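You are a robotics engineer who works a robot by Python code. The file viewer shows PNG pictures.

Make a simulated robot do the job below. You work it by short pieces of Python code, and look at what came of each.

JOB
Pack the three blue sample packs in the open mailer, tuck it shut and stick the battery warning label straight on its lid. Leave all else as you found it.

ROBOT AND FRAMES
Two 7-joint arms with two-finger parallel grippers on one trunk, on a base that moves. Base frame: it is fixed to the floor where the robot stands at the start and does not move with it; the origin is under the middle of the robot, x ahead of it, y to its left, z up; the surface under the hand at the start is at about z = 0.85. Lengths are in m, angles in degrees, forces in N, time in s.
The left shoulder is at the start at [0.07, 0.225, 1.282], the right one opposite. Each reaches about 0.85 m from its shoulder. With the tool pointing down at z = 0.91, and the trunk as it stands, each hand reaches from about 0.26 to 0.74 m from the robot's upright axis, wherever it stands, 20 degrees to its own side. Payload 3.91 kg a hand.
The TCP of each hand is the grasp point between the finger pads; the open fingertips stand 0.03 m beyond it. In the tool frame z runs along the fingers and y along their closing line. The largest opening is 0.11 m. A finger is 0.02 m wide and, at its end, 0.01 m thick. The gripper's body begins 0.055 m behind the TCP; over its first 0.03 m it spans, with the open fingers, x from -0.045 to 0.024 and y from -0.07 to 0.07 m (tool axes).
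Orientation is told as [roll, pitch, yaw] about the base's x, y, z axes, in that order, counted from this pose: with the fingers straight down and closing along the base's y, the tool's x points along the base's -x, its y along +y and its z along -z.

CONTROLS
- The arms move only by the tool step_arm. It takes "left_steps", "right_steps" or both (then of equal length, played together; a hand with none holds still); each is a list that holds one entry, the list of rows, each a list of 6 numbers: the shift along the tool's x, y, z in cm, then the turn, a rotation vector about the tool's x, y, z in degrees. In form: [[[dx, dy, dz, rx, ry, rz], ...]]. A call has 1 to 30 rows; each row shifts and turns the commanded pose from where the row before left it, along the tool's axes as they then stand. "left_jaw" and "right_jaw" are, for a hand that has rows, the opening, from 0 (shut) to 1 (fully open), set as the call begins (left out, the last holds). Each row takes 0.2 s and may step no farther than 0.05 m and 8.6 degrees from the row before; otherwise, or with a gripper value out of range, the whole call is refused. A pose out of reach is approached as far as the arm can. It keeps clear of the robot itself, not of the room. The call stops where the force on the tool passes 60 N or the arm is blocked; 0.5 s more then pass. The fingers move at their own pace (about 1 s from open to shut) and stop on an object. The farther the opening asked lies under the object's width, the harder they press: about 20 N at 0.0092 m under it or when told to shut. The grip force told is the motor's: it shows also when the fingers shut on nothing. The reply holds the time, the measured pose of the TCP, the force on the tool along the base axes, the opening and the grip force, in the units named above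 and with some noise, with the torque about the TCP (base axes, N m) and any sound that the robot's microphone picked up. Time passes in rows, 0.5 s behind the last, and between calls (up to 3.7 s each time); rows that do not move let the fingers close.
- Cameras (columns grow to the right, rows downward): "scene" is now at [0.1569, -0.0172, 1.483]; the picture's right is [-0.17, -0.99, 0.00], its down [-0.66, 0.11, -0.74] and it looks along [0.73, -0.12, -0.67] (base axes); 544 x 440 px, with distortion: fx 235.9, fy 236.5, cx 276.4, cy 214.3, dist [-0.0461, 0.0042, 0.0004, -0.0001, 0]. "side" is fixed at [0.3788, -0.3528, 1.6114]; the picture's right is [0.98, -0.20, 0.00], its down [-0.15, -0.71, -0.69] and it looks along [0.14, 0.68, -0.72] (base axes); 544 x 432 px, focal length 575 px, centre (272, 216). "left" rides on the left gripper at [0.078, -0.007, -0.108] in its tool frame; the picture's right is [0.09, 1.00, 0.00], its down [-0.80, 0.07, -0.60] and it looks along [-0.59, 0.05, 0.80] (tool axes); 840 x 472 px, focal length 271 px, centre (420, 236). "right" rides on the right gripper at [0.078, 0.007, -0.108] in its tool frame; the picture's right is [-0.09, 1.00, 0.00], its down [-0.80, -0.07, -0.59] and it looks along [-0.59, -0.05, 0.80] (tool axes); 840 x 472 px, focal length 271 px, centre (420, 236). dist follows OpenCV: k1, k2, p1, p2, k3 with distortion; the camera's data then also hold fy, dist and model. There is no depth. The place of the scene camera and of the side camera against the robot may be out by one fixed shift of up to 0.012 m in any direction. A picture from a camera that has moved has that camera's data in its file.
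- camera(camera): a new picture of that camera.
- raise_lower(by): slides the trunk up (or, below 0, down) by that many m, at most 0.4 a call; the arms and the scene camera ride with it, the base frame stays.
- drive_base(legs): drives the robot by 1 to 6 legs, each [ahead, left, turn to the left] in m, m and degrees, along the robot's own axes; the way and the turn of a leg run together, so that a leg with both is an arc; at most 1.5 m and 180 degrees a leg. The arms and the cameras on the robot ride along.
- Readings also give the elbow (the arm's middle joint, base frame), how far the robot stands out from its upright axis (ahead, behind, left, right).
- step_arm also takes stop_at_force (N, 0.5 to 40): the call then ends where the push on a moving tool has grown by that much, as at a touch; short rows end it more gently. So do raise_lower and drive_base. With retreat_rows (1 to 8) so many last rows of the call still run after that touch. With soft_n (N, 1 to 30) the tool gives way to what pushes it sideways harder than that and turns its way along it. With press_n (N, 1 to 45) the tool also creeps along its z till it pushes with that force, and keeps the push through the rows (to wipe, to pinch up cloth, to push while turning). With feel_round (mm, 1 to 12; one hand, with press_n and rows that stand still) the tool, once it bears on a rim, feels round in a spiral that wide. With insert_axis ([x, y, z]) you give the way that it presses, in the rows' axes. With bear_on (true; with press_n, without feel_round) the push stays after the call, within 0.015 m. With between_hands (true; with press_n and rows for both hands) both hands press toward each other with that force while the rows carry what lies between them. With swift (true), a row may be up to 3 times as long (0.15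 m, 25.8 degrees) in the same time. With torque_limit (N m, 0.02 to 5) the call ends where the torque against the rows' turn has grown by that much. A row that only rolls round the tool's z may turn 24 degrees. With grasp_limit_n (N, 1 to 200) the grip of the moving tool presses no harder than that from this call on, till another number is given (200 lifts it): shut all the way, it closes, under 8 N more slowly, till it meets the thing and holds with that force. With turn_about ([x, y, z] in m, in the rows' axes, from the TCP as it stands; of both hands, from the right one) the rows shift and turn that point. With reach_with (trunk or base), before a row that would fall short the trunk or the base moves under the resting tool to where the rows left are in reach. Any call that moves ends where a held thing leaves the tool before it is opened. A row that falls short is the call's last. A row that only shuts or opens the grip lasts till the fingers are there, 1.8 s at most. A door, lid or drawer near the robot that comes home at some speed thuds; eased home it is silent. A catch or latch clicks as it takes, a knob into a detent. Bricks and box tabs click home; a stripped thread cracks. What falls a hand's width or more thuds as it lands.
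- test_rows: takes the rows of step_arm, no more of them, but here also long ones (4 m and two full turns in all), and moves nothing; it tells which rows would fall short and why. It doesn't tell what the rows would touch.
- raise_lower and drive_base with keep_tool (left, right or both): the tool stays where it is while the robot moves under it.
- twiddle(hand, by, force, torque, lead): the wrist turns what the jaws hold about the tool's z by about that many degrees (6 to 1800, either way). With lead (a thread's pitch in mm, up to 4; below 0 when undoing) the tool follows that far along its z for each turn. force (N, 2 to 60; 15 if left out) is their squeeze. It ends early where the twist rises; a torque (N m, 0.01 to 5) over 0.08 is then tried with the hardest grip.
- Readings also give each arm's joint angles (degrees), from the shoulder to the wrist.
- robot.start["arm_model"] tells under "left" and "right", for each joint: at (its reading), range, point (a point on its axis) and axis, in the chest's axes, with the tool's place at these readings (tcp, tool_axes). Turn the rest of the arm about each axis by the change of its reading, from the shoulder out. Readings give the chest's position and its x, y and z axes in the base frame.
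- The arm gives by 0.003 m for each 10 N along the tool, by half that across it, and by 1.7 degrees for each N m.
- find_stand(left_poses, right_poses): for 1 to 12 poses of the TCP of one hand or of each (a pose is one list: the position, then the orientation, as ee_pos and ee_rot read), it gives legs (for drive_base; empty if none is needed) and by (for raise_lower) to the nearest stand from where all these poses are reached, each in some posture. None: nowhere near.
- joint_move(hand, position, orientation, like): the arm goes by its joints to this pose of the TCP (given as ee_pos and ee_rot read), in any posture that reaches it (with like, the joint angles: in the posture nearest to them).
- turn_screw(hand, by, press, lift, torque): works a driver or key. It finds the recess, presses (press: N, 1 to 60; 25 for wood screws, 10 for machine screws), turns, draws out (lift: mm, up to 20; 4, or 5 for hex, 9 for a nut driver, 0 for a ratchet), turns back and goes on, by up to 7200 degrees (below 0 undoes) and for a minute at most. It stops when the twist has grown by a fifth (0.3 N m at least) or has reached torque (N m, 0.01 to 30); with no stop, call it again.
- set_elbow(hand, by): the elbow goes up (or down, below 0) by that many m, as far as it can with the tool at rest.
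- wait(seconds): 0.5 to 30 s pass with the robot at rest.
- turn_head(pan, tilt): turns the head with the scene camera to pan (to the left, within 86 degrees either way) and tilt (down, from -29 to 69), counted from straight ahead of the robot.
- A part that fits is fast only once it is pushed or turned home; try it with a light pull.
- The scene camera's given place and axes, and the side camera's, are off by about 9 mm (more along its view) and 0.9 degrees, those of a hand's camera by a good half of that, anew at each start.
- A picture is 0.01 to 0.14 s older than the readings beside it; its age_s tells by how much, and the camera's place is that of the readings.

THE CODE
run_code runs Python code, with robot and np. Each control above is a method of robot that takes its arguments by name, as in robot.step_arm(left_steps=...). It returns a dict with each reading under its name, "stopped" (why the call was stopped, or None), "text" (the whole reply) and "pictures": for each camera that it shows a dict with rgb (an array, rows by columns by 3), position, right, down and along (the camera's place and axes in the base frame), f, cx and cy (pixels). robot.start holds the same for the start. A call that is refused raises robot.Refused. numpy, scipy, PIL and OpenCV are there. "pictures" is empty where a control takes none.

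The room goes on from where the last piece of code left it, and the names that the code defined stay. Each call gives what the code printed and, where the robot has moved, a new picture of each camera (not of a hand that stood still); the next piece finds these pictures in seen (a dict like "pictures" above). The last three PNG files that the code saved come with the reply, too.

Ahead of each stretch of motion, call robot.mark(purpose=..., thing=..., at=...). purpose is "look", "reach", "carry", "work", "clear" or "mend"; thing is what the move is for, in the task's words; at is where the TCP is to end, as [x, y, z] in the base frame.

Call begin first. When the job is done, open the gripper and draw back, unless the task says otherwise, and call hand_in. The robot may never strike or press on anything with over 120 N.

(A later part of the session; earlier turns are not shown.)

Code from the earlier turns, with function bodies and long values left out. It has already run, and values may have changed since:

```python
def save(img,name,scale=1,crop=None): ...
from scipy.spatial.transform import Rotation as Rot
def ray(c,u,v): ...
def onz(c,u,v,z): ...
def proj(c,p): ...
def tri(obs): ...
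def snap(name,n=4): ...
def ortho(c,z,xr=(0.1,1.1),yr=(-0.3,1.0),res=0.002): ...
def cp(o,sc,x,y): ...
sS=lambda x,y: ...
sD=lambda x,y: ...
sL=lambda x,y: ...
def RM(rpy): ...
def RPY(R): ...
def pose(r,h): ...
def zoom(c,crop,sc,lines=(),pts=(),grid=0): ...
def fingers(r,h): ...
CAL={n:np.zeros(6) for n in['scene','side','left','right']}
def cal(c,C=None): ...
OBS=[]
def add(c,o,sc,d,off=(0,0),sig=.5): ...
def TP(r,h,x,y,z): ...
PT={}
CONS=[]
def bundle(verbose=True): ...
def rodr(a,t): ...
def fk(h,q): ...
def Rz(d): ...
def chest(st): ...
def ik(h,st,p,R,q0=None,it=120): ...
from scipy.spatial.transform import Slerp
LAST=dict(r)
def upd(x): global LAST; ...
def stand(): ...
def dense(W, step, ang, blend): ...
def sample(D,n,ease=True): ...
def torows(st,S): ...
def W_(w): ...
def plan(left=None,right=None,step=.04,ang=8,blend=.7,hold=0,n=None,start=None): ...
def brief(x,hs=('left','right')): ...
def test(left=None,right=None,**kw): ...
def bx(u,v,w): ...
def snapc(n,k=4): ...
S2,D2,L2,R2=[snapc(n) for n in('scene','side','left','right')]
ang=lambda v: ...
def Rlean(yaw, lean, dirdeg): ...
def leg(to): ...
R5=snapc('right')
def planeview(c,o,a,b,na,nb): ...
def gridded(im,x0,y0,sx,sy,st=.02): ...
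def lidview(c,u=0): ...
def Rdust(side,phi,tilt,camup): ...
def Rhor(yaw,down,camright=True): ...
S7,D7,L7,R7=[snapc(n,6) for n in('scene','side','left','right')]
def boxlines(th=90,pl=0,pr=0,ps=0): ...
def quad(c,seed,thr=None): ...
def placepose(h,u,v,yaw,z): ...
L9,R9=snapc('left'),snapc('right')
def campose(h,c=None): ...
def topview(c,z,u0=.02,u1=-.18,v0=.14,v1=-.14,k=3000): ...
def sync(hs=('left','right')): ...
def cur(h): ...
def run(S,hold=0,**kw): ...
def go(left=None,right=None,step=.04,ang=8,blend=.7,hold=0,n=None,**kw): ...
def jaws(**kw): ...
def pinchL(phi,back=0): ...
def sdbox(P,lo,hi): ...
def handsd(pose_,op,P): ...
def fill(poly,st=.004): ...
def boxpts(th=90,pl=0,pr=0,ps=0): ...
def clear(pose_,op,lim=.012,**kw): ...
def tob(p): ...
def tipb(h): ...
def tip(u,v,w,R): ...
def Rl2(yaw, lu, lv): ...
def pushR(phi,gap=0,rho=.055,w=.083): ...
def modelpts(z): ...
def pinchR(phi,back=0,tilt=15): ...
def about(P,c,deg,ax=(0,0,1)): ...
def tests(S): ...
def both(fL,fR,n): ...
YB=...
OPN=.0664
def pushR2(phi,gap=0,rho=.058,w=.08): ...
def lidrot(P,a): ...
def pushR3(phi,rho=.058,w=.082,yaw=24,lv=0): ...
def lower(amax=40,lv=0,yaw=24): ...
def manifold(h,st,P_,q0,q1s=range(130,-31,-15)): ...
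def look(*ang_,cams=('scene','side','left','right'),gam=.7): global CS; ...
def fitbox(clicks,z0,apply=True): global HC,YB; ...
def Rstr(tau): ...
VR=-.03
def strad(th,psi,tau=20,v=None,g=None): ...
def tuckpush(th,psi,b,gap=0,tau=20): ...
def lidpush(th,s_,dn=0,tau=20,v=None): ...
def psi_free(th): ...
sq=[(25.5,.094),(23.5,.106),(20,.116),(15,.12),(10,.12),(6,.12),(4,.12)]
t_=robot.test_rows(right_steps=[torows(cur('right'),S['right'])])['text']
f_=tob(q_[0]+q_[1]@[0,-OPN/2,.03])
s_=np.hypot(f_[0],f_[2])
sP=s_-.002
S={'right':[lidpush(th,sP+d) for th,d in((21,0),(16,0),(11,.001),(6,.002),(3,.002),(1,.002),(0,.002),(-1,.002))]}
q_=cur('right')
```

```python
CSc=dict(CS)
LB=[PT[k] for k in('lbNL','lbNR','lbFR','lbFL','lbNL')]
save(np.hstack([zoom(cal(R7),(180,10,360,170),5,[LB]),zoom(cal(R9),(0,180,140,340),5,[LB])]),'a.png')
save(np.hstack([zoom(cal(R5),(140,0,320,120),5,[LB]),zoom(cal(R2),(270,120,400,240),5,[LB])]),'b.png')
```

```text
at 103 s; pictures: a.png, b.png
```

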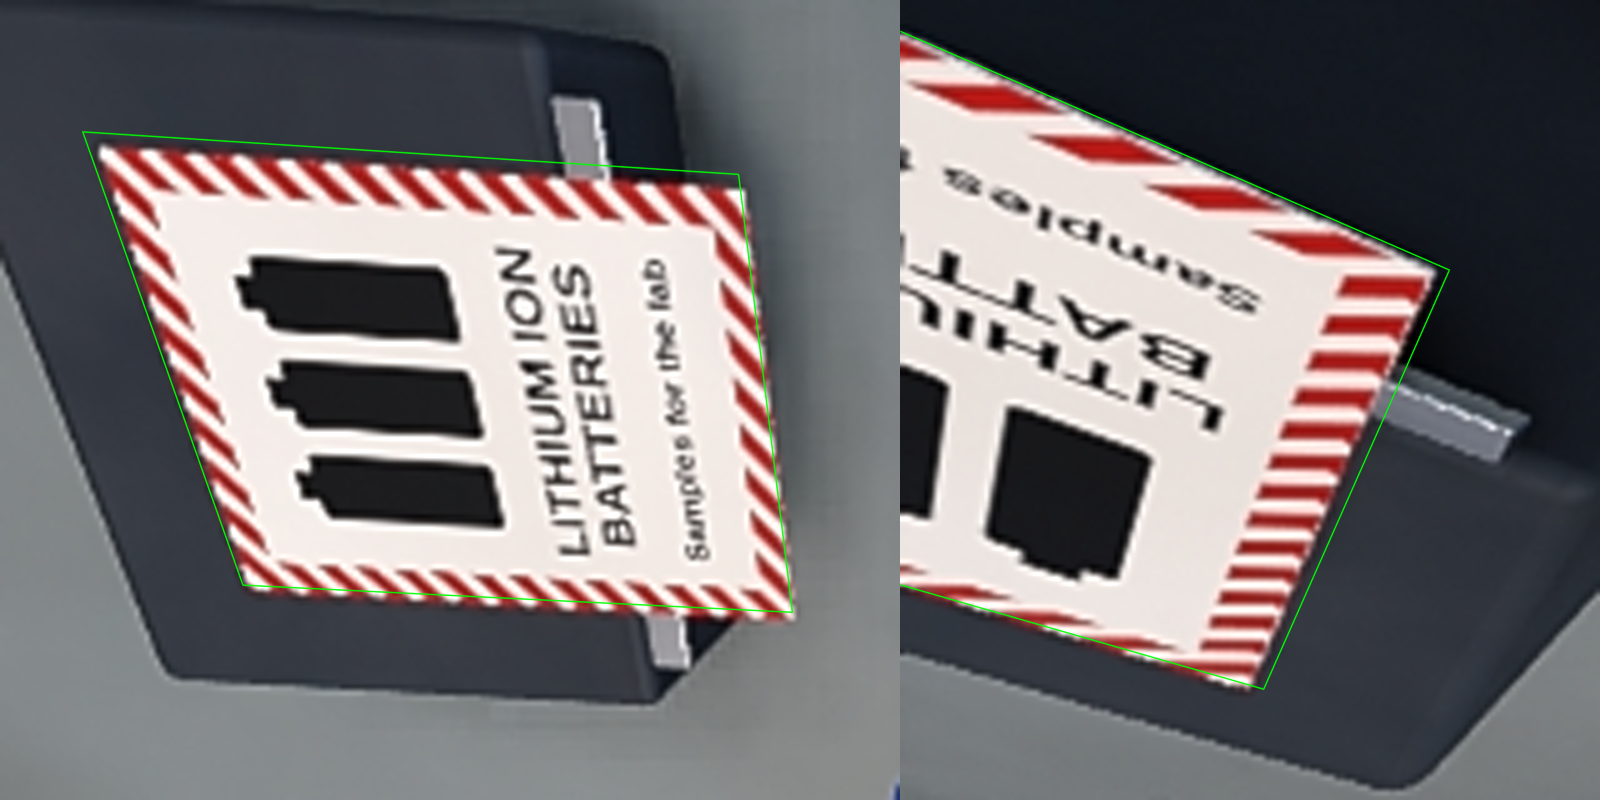

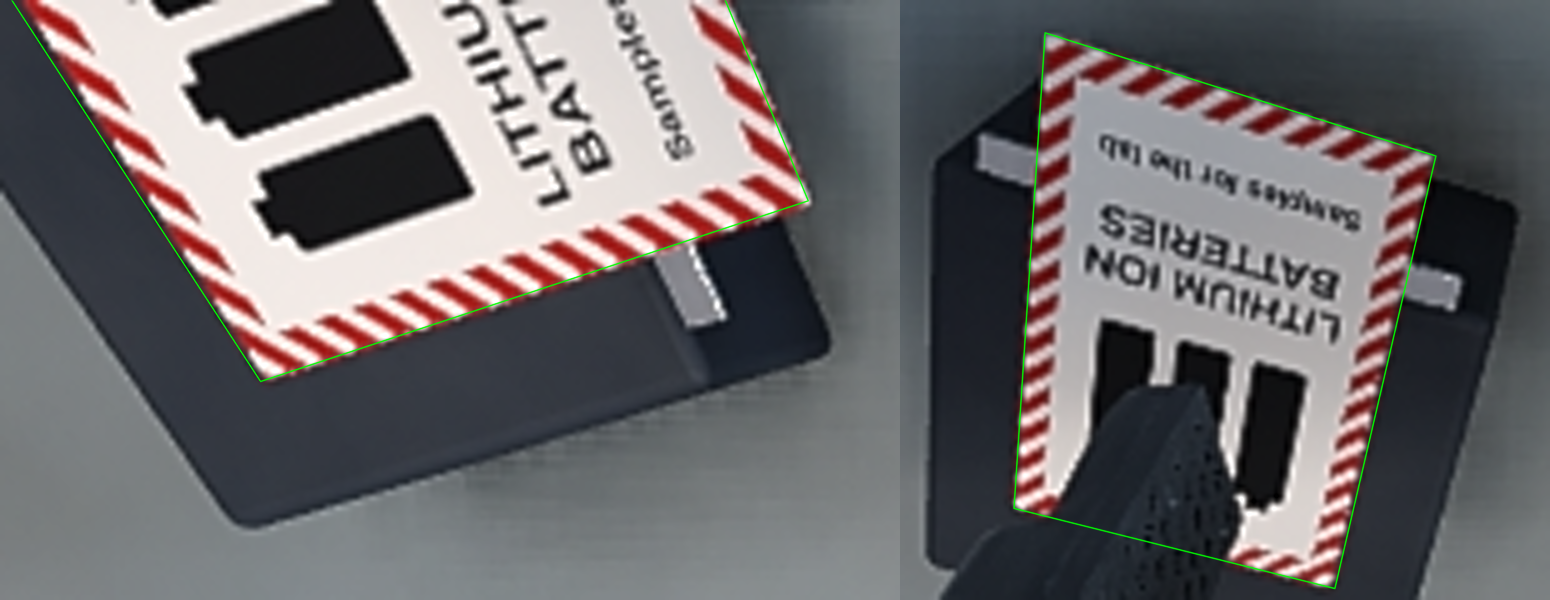

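```python
OBS[:]=[o for o in OBS if not(isinstance(o[1],str) and o[1]=='flBL')]
add(R7,(180,10),5,dict(lbFR=(98,145),lbNR=(745,189),lbNL=(796,621),lbFL=(249,588),barR=(598,100),barL=(691,668)),sig=.8)
add(R9,(0,180),5,dict(lbNL=(1437,273),lbFL=(1251,688),barL=(1514,431)),off=(900,0),sig=.8)
add(R5,(140,0),5,dict(lbNL=(811,205),lbFL=(268,380),barL=(727,318)),sig=.8)
add(R2,(270,120),5,dict(barR=(979,134),barL=(1462,277)),off=(900,0),sig=.8)
CONS[:]=[lambda P:np.array([P['lbNL'][2]-P['lbNR'][2],P['lbNL'][2]-P['lbFL'][2],P['lbFR'][2]-P['lbNR'][2]])/.0004,lambda P:(P['lbNL']-P['lbNR']-P['lbFL']+P['lbFR'])/.0003]
CALold={k:v.copy() for k,v in CAL.items()}
bundle(False)
for k in('lbNL','lbNR','lbFL','lbFR','barL','barR'):print(k,PT[k])
LN=(PT['lbNL']+PT['lbNR'])/2;LF=(PT['lbFL']+PT['lbFR'])/2;yLb=ang(LF-LN);eL=(LF-LN)/np.linalg.norm(LF-LN)
print(LN,yLb,np.linalg.norm(LF-LN),np.linalg.norm(PT['lbNL']-PT['lbNR']),((PT['barL']+PT['barR'])/2-LN)@eL)
p1,R1_=cur('right')
for dl in(0,15,25):
  for dn in(4,):
    RG=Rz(yLb)@rodr([0,1,0],np.radians(dn))@Rhor(dl,0);pG=LN+eL*.013-RG[:,2]*.03
    Rm=Slerp([0,1],Rot.from_matrix([R1_,RG]))
    WR=[(p1+[-.005,0,.045],R1_),([.37,.13,1.0],Rm(.55).as_matrix()),(pG-eL*.07+[0,.005,.012],RG),(pG-eL*.035,RG)]
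    RPt=Rz(YB)@rodr([0,1,0],np.radians(8))@Rhor(dl,0)
    print(dl,dn);test(right=WR+[(pG,RG)]);test(right=WR+[(pG,RG),(pG+[-.02,0,.06],RG),tip(-.12,-.02,.05,RPt),tip(-.12,-.02,.014,RPt),tip(-.18,-.02,.02,RPt)])
```

```text
rms 0.6370540335698829
scene [2.0958 0.5518 5.2099] [-0.3523  0.6358 -0.3698]
side [-3.0279  3.3516  4.0892] [-0.1894 -0.3641 -0.5078]
left [-1.8944  0.1869 -0.6047] [-0.1411  0.3869 -0.1617]
right [-4.2269 -0.623  -3.405 ] [0.0068 0.0067 0.1144]
[ 0.2206 -6.1549 -1.9347]
lbNL [0.5375 0.0494 0.9234]
lbNR [ 0.5355 -0.0272  0.9235]
lbFL [0.6524 0.0466 0.9235]
lbFR [ 0.6504 -0.03    0.9236]
barL [0.5616 0.0602 0.9232]
barR [ 0.5585 -0.0388  0.9255]
[0.5365 0.0111 0.9235] -1.3873871667409434 0.1149063617029582 0.07662978436129206 0.02353861843932546
0 4
14 rows: every row is in reach
28 rows: every row is in reach
15 4
14 rows: every row is in reach
28 rows: every row is in reach
25 4
15 rows: every row is in reach
28 rows: every row is in reach
at 103 s; pictures: scene, side
```

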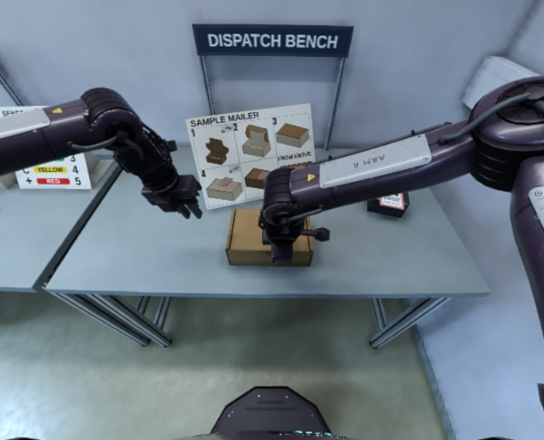

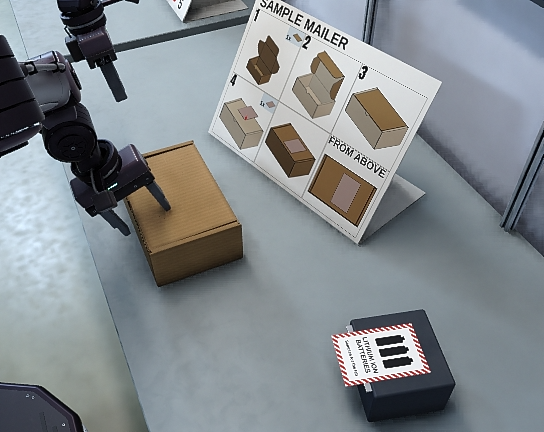

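```python
def edge(p): return p[0]*.973+p[1]*.23-.273
for dl in(0,15,25):
    RG=Rz(yLb)@rodr([0,1,0],np.radians(4))@Rhor(dl,0);pG=LN+eL*.013-RG[:,2]*.03
    Rm=Slerp([0,1],Rot.from_matrix([R1_,RG]));RPt=Rz(YB)@rodr([0,1,0],np.radians(8))@Rhor(dl,0)
    WR=[(p1+[-.005,0,.045],R1_),([.37,.13,1.0],Rm(.55).as_matrix()),(pG-eL*.07+[0,.005,.012],RG),(pG,RG),(pG+[-.02,0,.06],RG),tip(-.12,-.02,.05,RPt),tip(-.12,-.02,.014,RPt)]
    q=np.array(LAST['right_joint angles']);print(dl)
    for w in WR:
        q,e,mg,P=ik('right',stand(),*W_(w),q,it=30);print('  ',q.round(0),round(e,4),'elbow',P[3].round(2),'knuckle',P[4].round(3),round(edge(P[4]),3))
```

```text
0
   [ 111.   11. -120.  102.  -61.   -5.   89.] 0.0 elbow [0.2  0.05 1.38] knuckle [0.199 0.301 1.247] -0.01
   [ 112.   46. -140.  122.  -36.  -58.   66.] 0.0 elbow [ 0.17 -0.13  1.35] knuckle [0.21  0.095 1.178] -0.047
   [  69.   51. -136.   88.   72.  -52.  -14.] 0.0 elbow [ 0.15 -0.16  1.19] knuckle [ 0.207 -0.034  0.942] -0.079
   [  65.   48. -125.   74.   54.  -45.   -1.] 0.0 elbow [ 0.15 -0.14  1.18] knuckle [ 0.273 -0.037  0.944] -0.016
   [  70.   58. -122.   90.   55.  -46.  -11.] 0.0 elbow [ 0.13 -0.18  1.21] knuckle [ 0.252 -0.037  0.994] -0.036
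   [ 19.  17. -79. 103.  77. -30. -85.] 0.0 elbow [ 0.03 -0.02  1.  ] knuckle [0.028 0.262 0.987] -0.186
   [ 13.  15. -74.  97.  71. -23. -81.] 0.0 elbow [ 0.01 -0.02  0.99] knuckle [0.026 0.26  0.96 ] -0.188
15
   [ 111.   11. -120.  102.  -61.   -5.   89.] 0.0 elbow [0.2  0.05 1.38] knuckle [0.199 0.301 1.247] -0.01
   [ 106.   62. -137.  124.   -9.  -52.   28.] 0.0 elbow [ 0.13 -0.2   1.31] knuckle [0.202 0.035 1.155] -0.068
   [  67.   60. -133.   88.   63.  -29.   -8.] 0.0 elbow [ 0.12 -0.19  1.2 ] knuckle [ 0.207 -0.085  0.951] -0.092
   [  64.   54. -124.   72.   53.  -24.    3.] 0.0 elbow [ 0.14 -0.17  1.19] knuckle [ 0.273 -0.088  0.946] -0.027
   [  69.   65. -121.   89.   49.  -24.   -6.] 0.0 elbow [ 0.11 -0.21  1.22] knuckle [ 0.253 -0.088  1.002] -0.047
   [  52.   31. -114.  109.   75.  -43.  -54.] 0.0 elbow [ 0.15 -0.07  1.11] knuckle [0.077 0.174 0.979] -0.158
   [  45.   31. -109.  103.   71.  -37.  -52.] 0.0 elbow [ 0.13 -0.07  1.09] knuckle [0.072 0.174 0.949] -0.163
25
   [ 111.   11. -120.  102.  -61.   -5.   89.] 0.0 elbow [0.2  0.05 1.38] knuckle [0.199 0.301 1.247] -0.01
   [ 104.   67. -136.  124.   -3.  -44.   18.] 0.0 elbow [ 0.11 -0.21  1.3 ] knuckle [0.2   0.013 1.148] -0.075
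   [  67.   62. -131.   85.   60.  -14.   -3.] 0.0 elbow [ 0.11 -0.2   1.21] knuckle [ 0.215 -0.117  0.954] -0.091
   [  62.   55. -123.   66.   53.   -9.    7.] 0.0 elbow [ 0.13 -0.17  1.18] knuckle [ 0.282 -0.119  0.945] -0.026
   [  69.   67. -121.   84.   47.   -9.   -1.] 0.0 elbow [ 0.11 -0.21  1.22] knuckle [ 0.262 -0.119  1.003] -0.046
   [  58.   39. -118.  111.   61.  -35.  -40.] 0.0 elbow [ 0.16 -0.1   1.14] knuckle [0.106 0.131 0.991] -0.139
   [  53.   37. -116.  105.   61.  -30.  -39.] 0.0 elbow [ 0.15 -0.1   1.12] knuckle [0.102 0.132 0.959] -0.143
at 103 s; pictures: none, as the robot has not moved
```

```python
DL=15
RG=Rz(yLb)@rodr([0,1,0],np.radians(2))@Rhor(DL,0);pG=LN+eL*.014-RG[:,2]*.03
Rm=Slerp([0,1],Rot.from_matrix([R1_,RG]))
WR=[(p1+[-.005,0,.05],R1_),([.36,.13,1.01],Rm(.55).as_matrix()),(pG-eL*.07+[0,.005,.015],RG),(pG-eL*.036,RG)]
a,S=plan(right=WR,ang=7)
print([clear(q_,OPN,th=0,pl=90,pr=90,ps=90) for q_ in S['right']])
t_=robot.test_rows(**a)['text'];print(t_)
if t_.startswith('every'):
    robot.mark(purpose='reach',thing='battery warning label',at=pG.tolist())
    x=run(S)
```

```text
[[], [], [], [], [], [], [], [], [], [], [], [], [], []]
every row is in reach
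t 106.6 stopped: None | base [-0.2023, 0.2217, 14.3] chest z 1.2792
  right [0.4861, 0.0042, 0.9248] [-88.3, -0.4, 103.9] F [0.3, 0.5, -0.5] T [0.05, -0.02, 0.02] open 0.0659 0.0 q [57.7, 56.8, -119.4, 76.9, 59.6, -22.3, -5.5]
  > right joints allow a turn about the tool's z of: [190.0, -170.0]
at 107 s; pictures: scene, right, side
```

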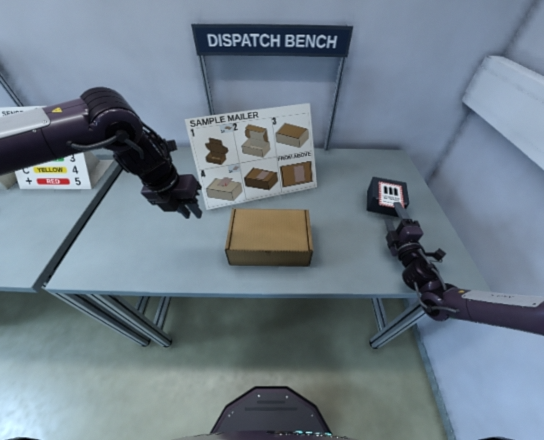

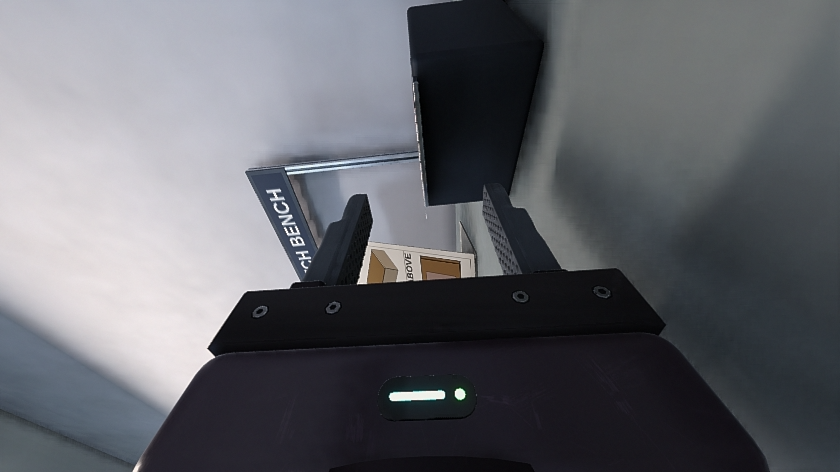

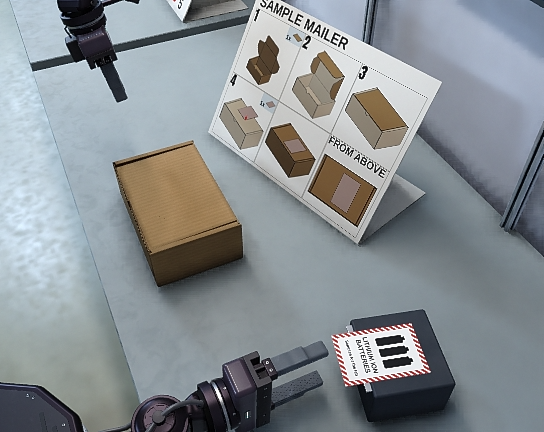

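```python
sync();look()
LB=[PT[k] for k in('lbNL','lbNR','lbFR','lbFL','lbNL')]
save(zoom(cal(CS['right']),(250,40,600,320),4,[LB]+fingers(LAST,'right')),'c.png')
cpos,cR=chest(stand());print((cR@fk('right',LAST['right_joint angles'])[2].T).T+cpos)
```

```text
sync left [ 0.8 -0.6  0.3] [ 0.14 -0.04 -0.04]
sync right [0.  0.9 2.6] [-0.02 -0.25  0.29]
[[-0.0974  0.0852  1.2794]
 [-0.0801  0.0173  1.2794]
 [-0.0212 -0.0453  1.2531]
 [ 0.121  -0.1806  1.1755]
 [ 0.2375 -0.0891  0.9313]
 [ 0.298  -0.0449  0.9325]
 [ 0.3514 -0.0317  0.9311]]
at 107 s; pictures: a.png, b.png, c.png
```

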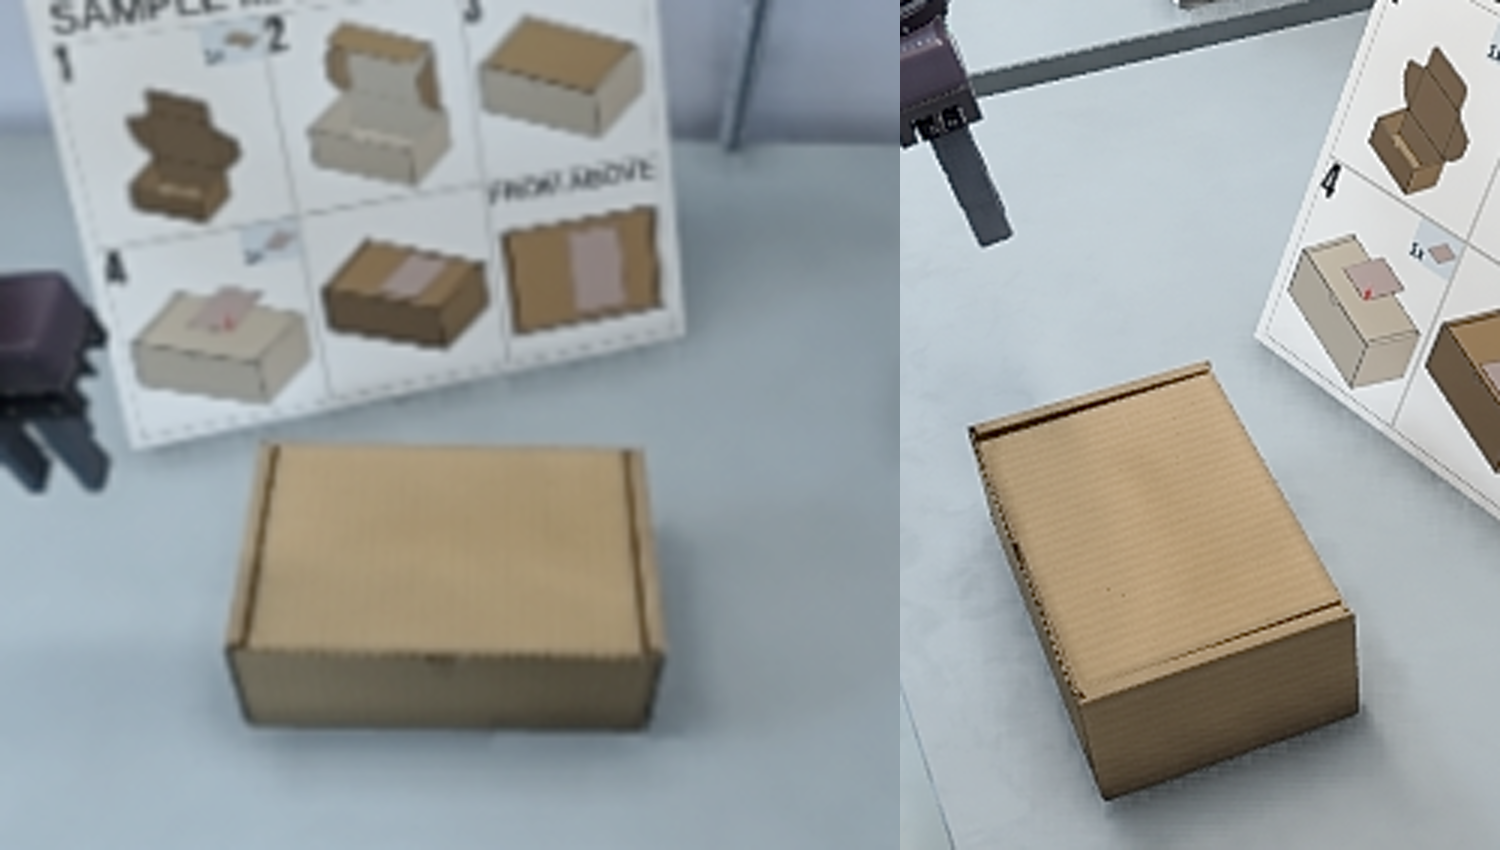

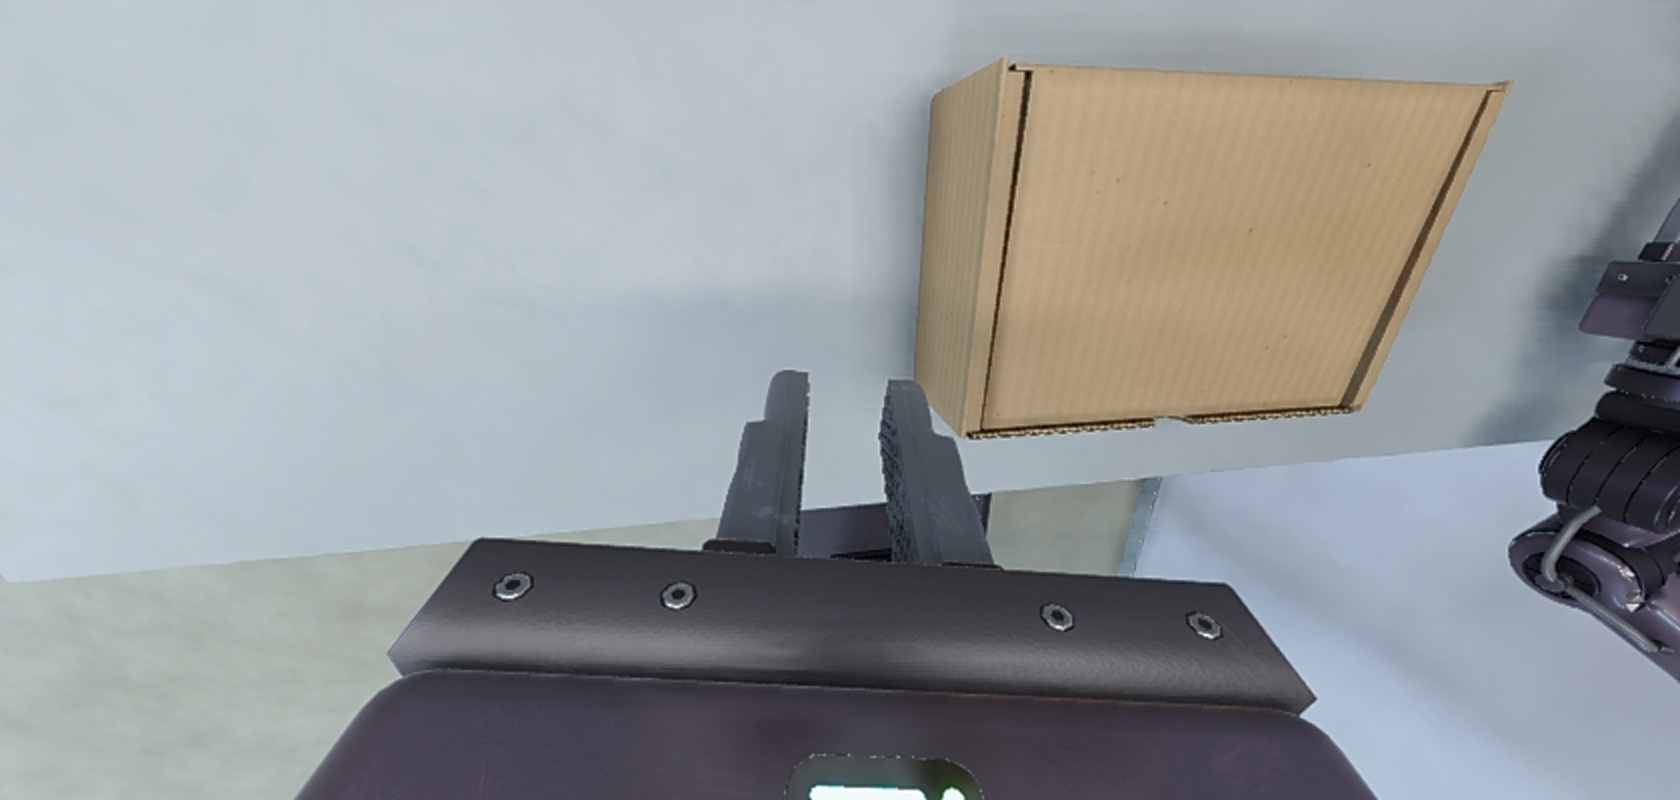

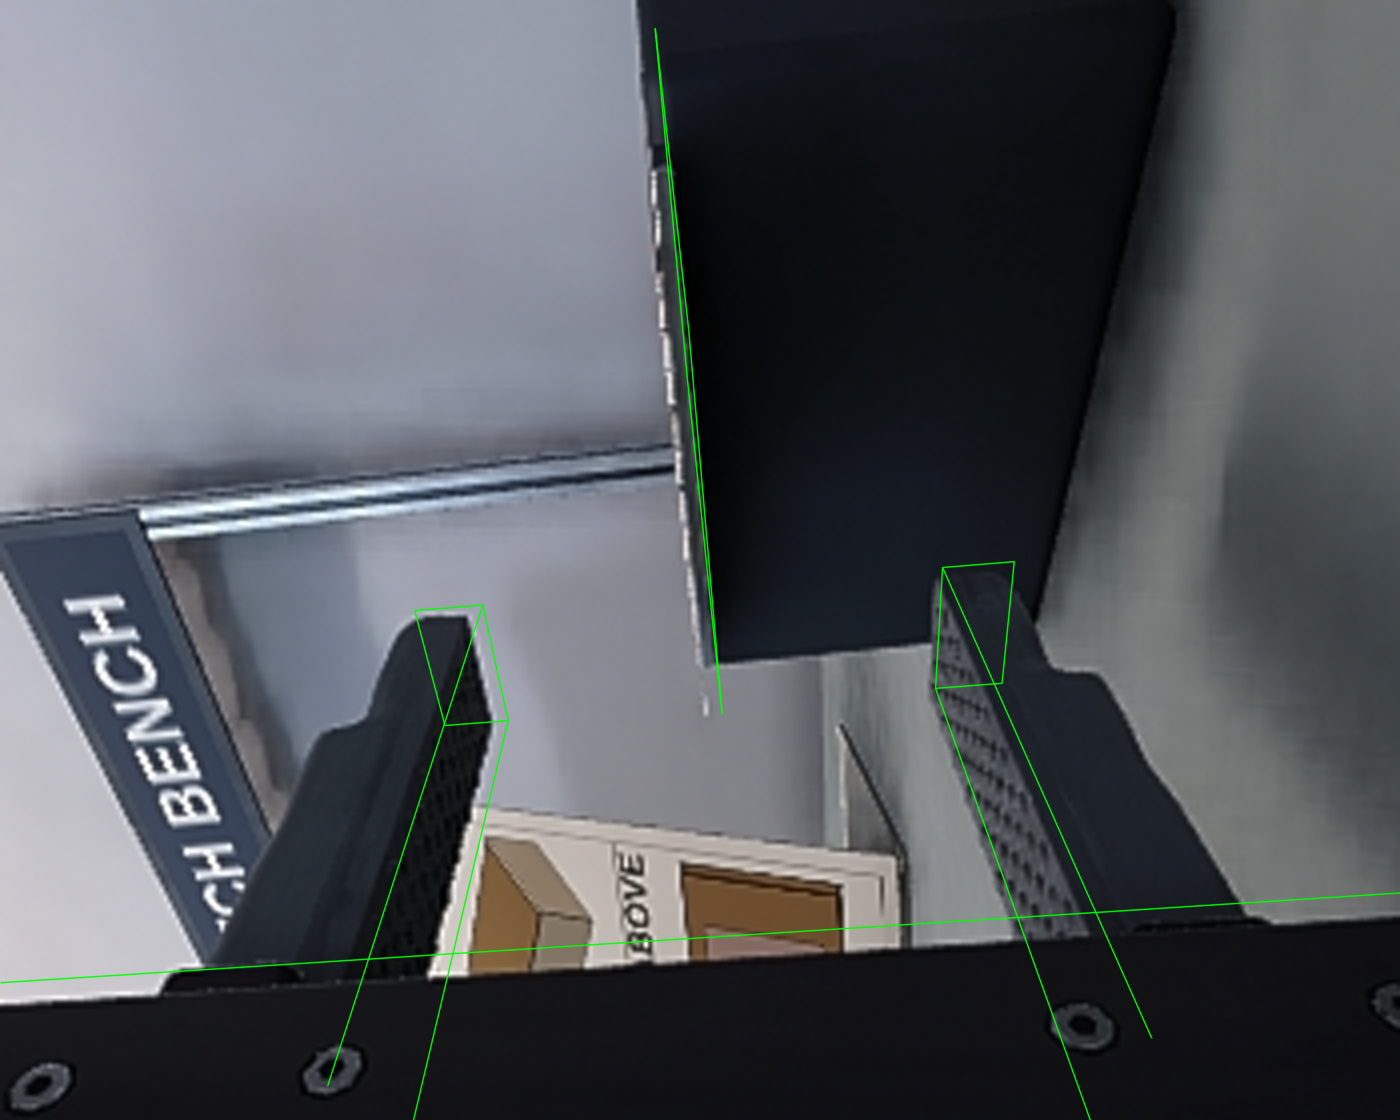

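```python
CSd=dict(CS)
fitbox(dict(scene=dict(FLt=(225,646),FRt=(666,652),BLt=(262,441),BRt=(643,449),FLb=(244,726),FRb=(650,730)),left=dict(BLt=(1003,58),BRt=(1513,81),FLt=(964,438),FRt=(1362,410),BLb=(931,97)),side=dict(FRb=(1105,800),BRb=(1358,712),BRt=(1354,614),BLt=(1209,362),FLt=(968,428),FRt=(1081,703))),[0,90,90,90])
pG2=pG+[0,0,.0027]
x=go(right=[(pG2,RG)],step=.013,right_jaw=.18)
if not x['stopped']: x=jaws(right_jaw=0)
```

```text
[ 0.4217  0.3836 13.928 ] -> [ 0.4193  0.3816 13.6839  0.     90.     90.     90.    ]
{'sc:FLt': [0.6, 1.1], 'sc:FRt': [-0.3, 1.0], 'sc:BLt': [0.6, 0.4], 'sc:BRt': [-0.2, -0.2], 'sc:FLb': [1.1, 0.3], 'sc:FRb': [-0.6, 0.5], 'le:BLt': [0.2, -0.0], 'le:BRt': [-1.4, -0.3], 'le:FLt': [-0.2, -0.3], 'le:FRt': [-0.7, -0.3], 'le:BLb': [0.3, -0.2], 'si:FRb': [-0.4, -0.1], 'si:BRb': [0.7, -0.6], 'si:BRt': [0.2, -0.3], 'si:BLt': [0.3, 0.1], 'si:FLt': [0.2, 0.5], 'si:FRt': [-0.0, 0.3]}
t 107.7 stopped: None | base [-0.2023, 0.2217, 14.3] chest z 1.2792
  right [0.5233, 0.0013, 0.9268] [-88.3, -0.5, 103.4] F [-0.4, 0.6, -0.7] T [0.0, -0.01, 0.01] open 0.0203 0.1 q [58.1, 53.7, -116.5, 69.5, 54.3, -20.7, -0.7]
  > right joints allow a turn about the tool's z of: [290.0, -180.0]
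t 108.3 stopped: None | base [-0.2023, 0.2218, 14.3] chest z 1.2792
  right [0.5236, 0.0009, 0.9272] [-88.3, -0.5, 103.4] F [-0.3, 0.6, 0.8] T [-0.02, -0.08, 0.1] open 0.0006 19.7 q [58.1, 53.7, -116.5, 69.5, 54.2, -20.6, -0.6]
  > left_mean force: [0.15, -0.16, 0.0]
  > right_mean force: [0.02, -0.15, 0.56]
  > right joints allow a turn about the tool's z of: [290.0, -180.0]
at 108 s; pictures: scene, right, side
```

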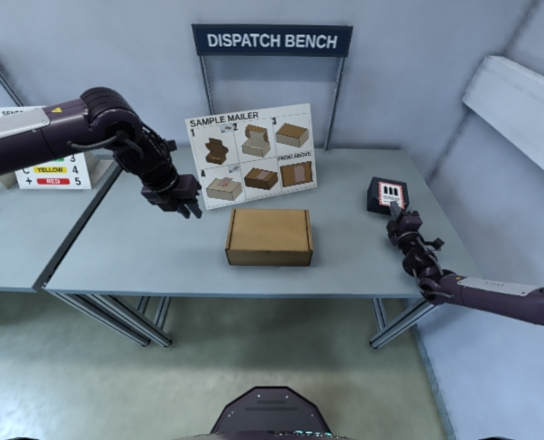

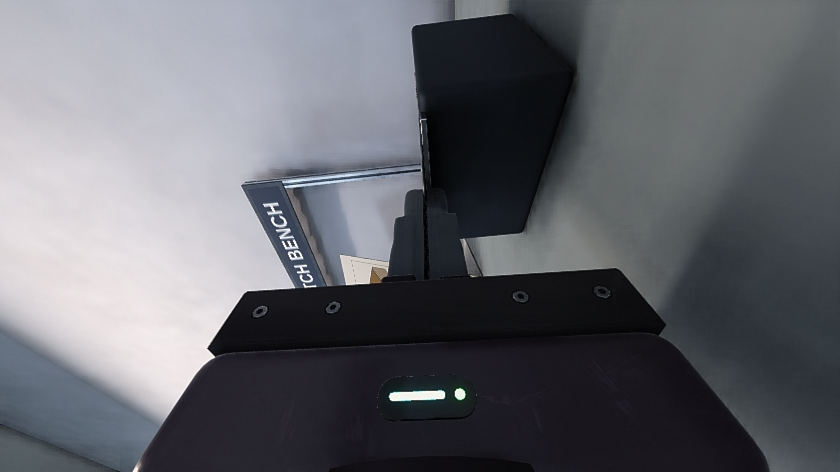

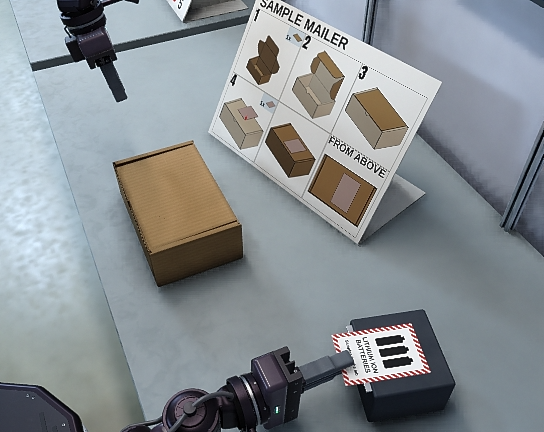

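```python
sync(['right']);pH,RH=cur('right')
robot.mark(purpose='carry',thing='battery warning label',at=bx(-.146,-.028,.018).tolist())
x=go(right=[(pH+[-.004,0,.03],RH)],step=.007,stop_at_force=12,hold=2)
D12=snapc('side');save(zoom(cal(D12),(290,270,480,430),6),'a.png')
```

```text
sync right [ 1.1 -1.8  1.7] [-0.01 -0.23 -0.25]
t 110.3 stopped: None | base [-0.2023, 0.2217, 14.3] chest z 1.2792
  right [0.5197, 0.0011, 0.9559] [-88.2, -0.6, 103.4] F [-0.1, 0.2, 0.6] T [-0.04, -0.02, -0.02] open 0.0006 19.7 q [61.3, 58.4, -115.8, 77.0, 52.2, -21.0, -3.6]
  > left_mean force: [0.18, 0.09, 0.11]
  > right_mean force: [-0.41, 0.22, -0.43]
  > right joints allow a turn about the tool's z of: [190.0, -180.0]
at 110 s; pictures: scene, right, side, a.png
```

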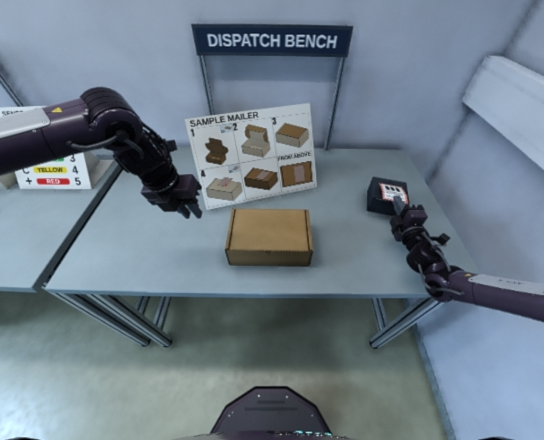

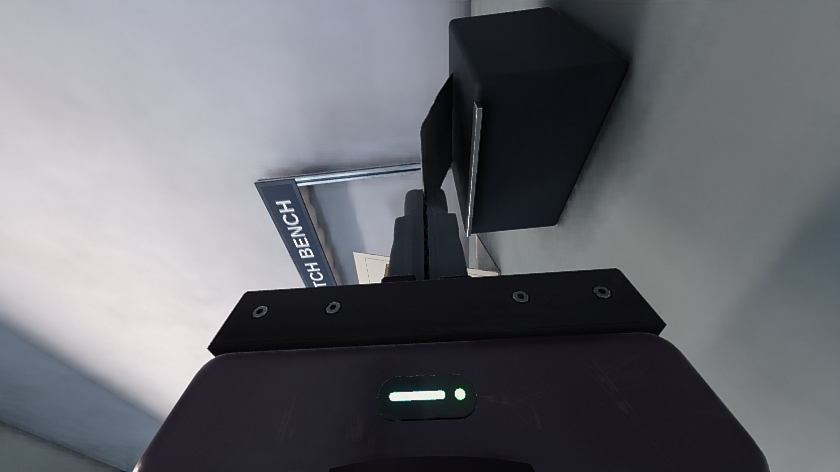

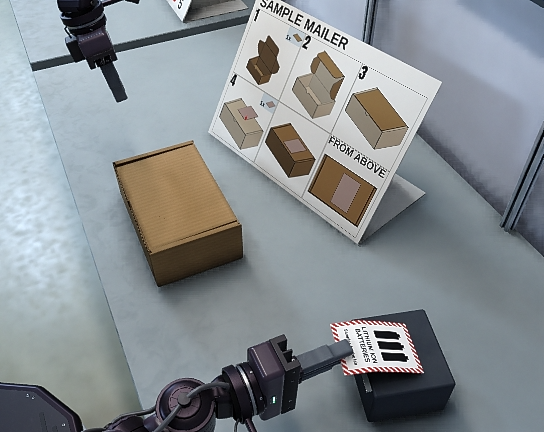

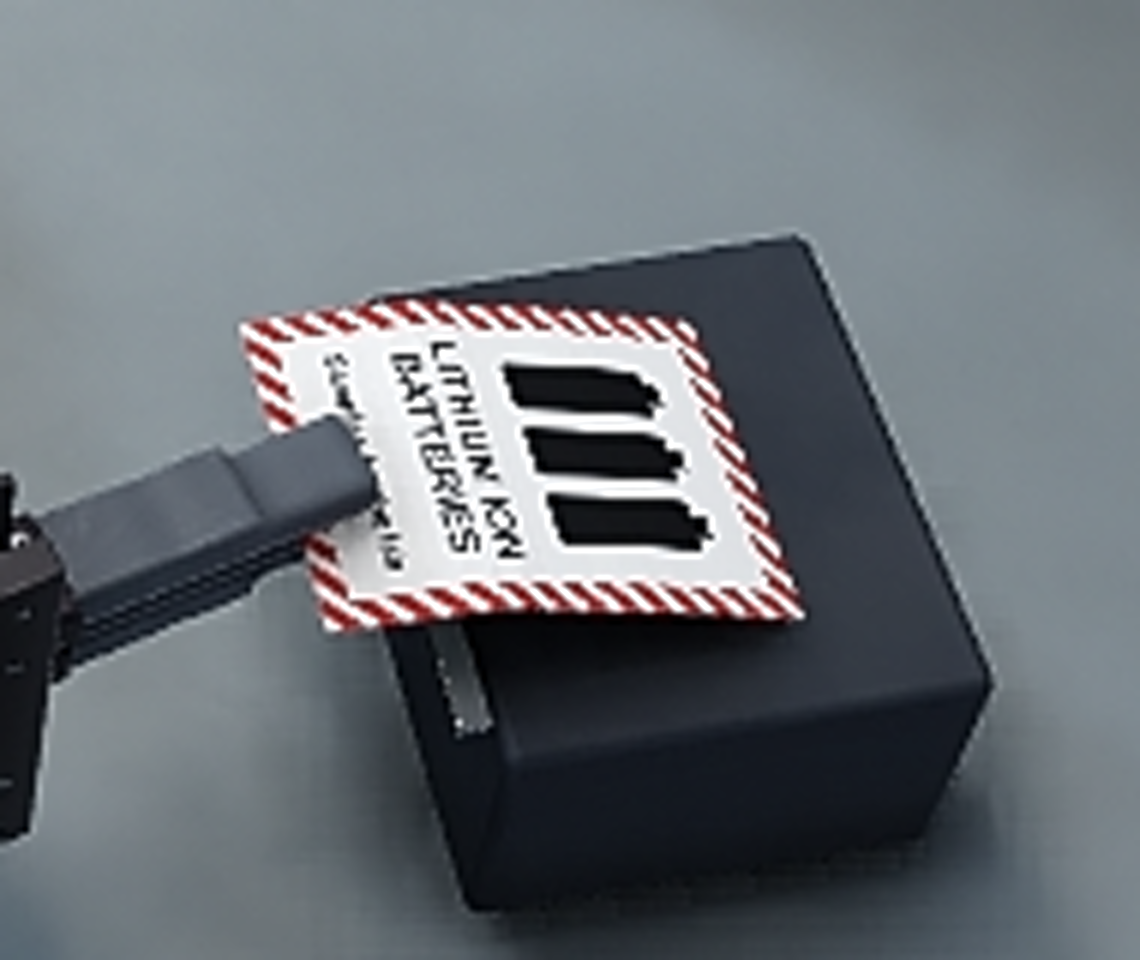

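```python
sync(['right']);p1,R1_=cur('right')
RPt=Rz(YB-yLb)@RH
WR=[(p1+[-.02,.005,.055],R1_),([.37,.17,1.02],Rz((YB-yLb)*.6)@RH),tip(-.105,-.02,.072,RPt)]
a,S=plan(right=WR,step=.03);t_=robot.test_rows(**a)['text'];print(t_)
if t_.startswith('every'): x=run(S)
```

```text
sync right [ 1.4 -0.8 -2.7] [ 0.08  0.25 -0.11]
every row is in reach
t 114.2 stopped: None | base [-0.2023, 0.2217, 14.3] chest z 1.2801
  right [0.2938, 0.3241, 1.0047] [-88.0, -0.5, 118.4] F [0.0, -0.3, 0.5] T [-0.01, 0.01, 0.05] open 0.0006 19.3 q [42.9, 32.6, -102.7, 107.9, 72.4, -33.0, -60.9]
  > right joints allow a turn about the tool's z of: [270.0, -120.0]
at 114 s; pictures: scene, right, side
```

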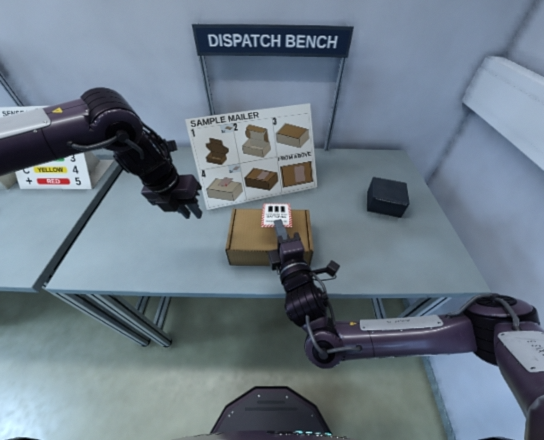

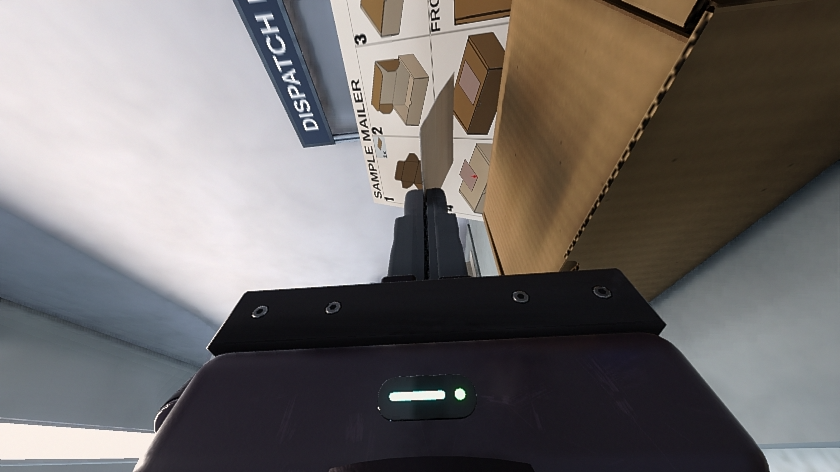

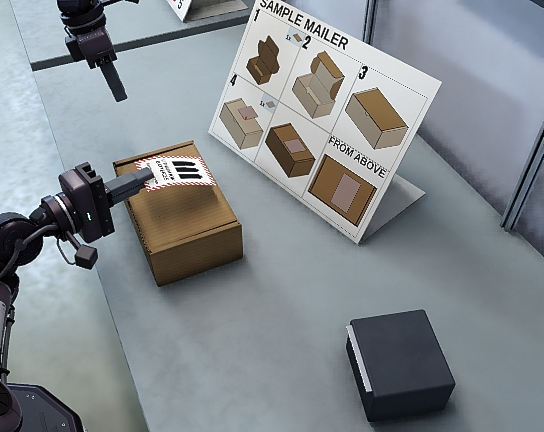

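```python
sync();print(tipb('right'))
def lidlines(): return [[bx(u,v,0) for u,v in[(.002,.116),(-.1485,.116),(-.1485,-.116),(.002,-.116),(.002,.116)]]]
def look2(L=()):
    global CS
    CS={n:snapc(n,6) for n in('scene','side','left','right')};L=lidlines()+list(L)
    save(np.hstack([zoom(cal(CS['scene']),(215,180,325,290),7,L),zoom(cal(CS['side']),(100,120,254,274),5,L)]),'a.png')
    save(zoom(cal(CS['left']),(340,0,840,300),3,L),'b.png');save(zoom(cal(CS['right']),(300,0,640,320),3,L),'c.png')
look2()
```

```text
sync left [-0.9  0.  -0.1] [-0.07 -0.01  0.14]
sync right [-3.2  2.4  0.4] [0.03 0.35 0.02]
[-0.1076 -0.0169  0.0723]
at 114 s; pictures: a.png, b.png, c.png
```

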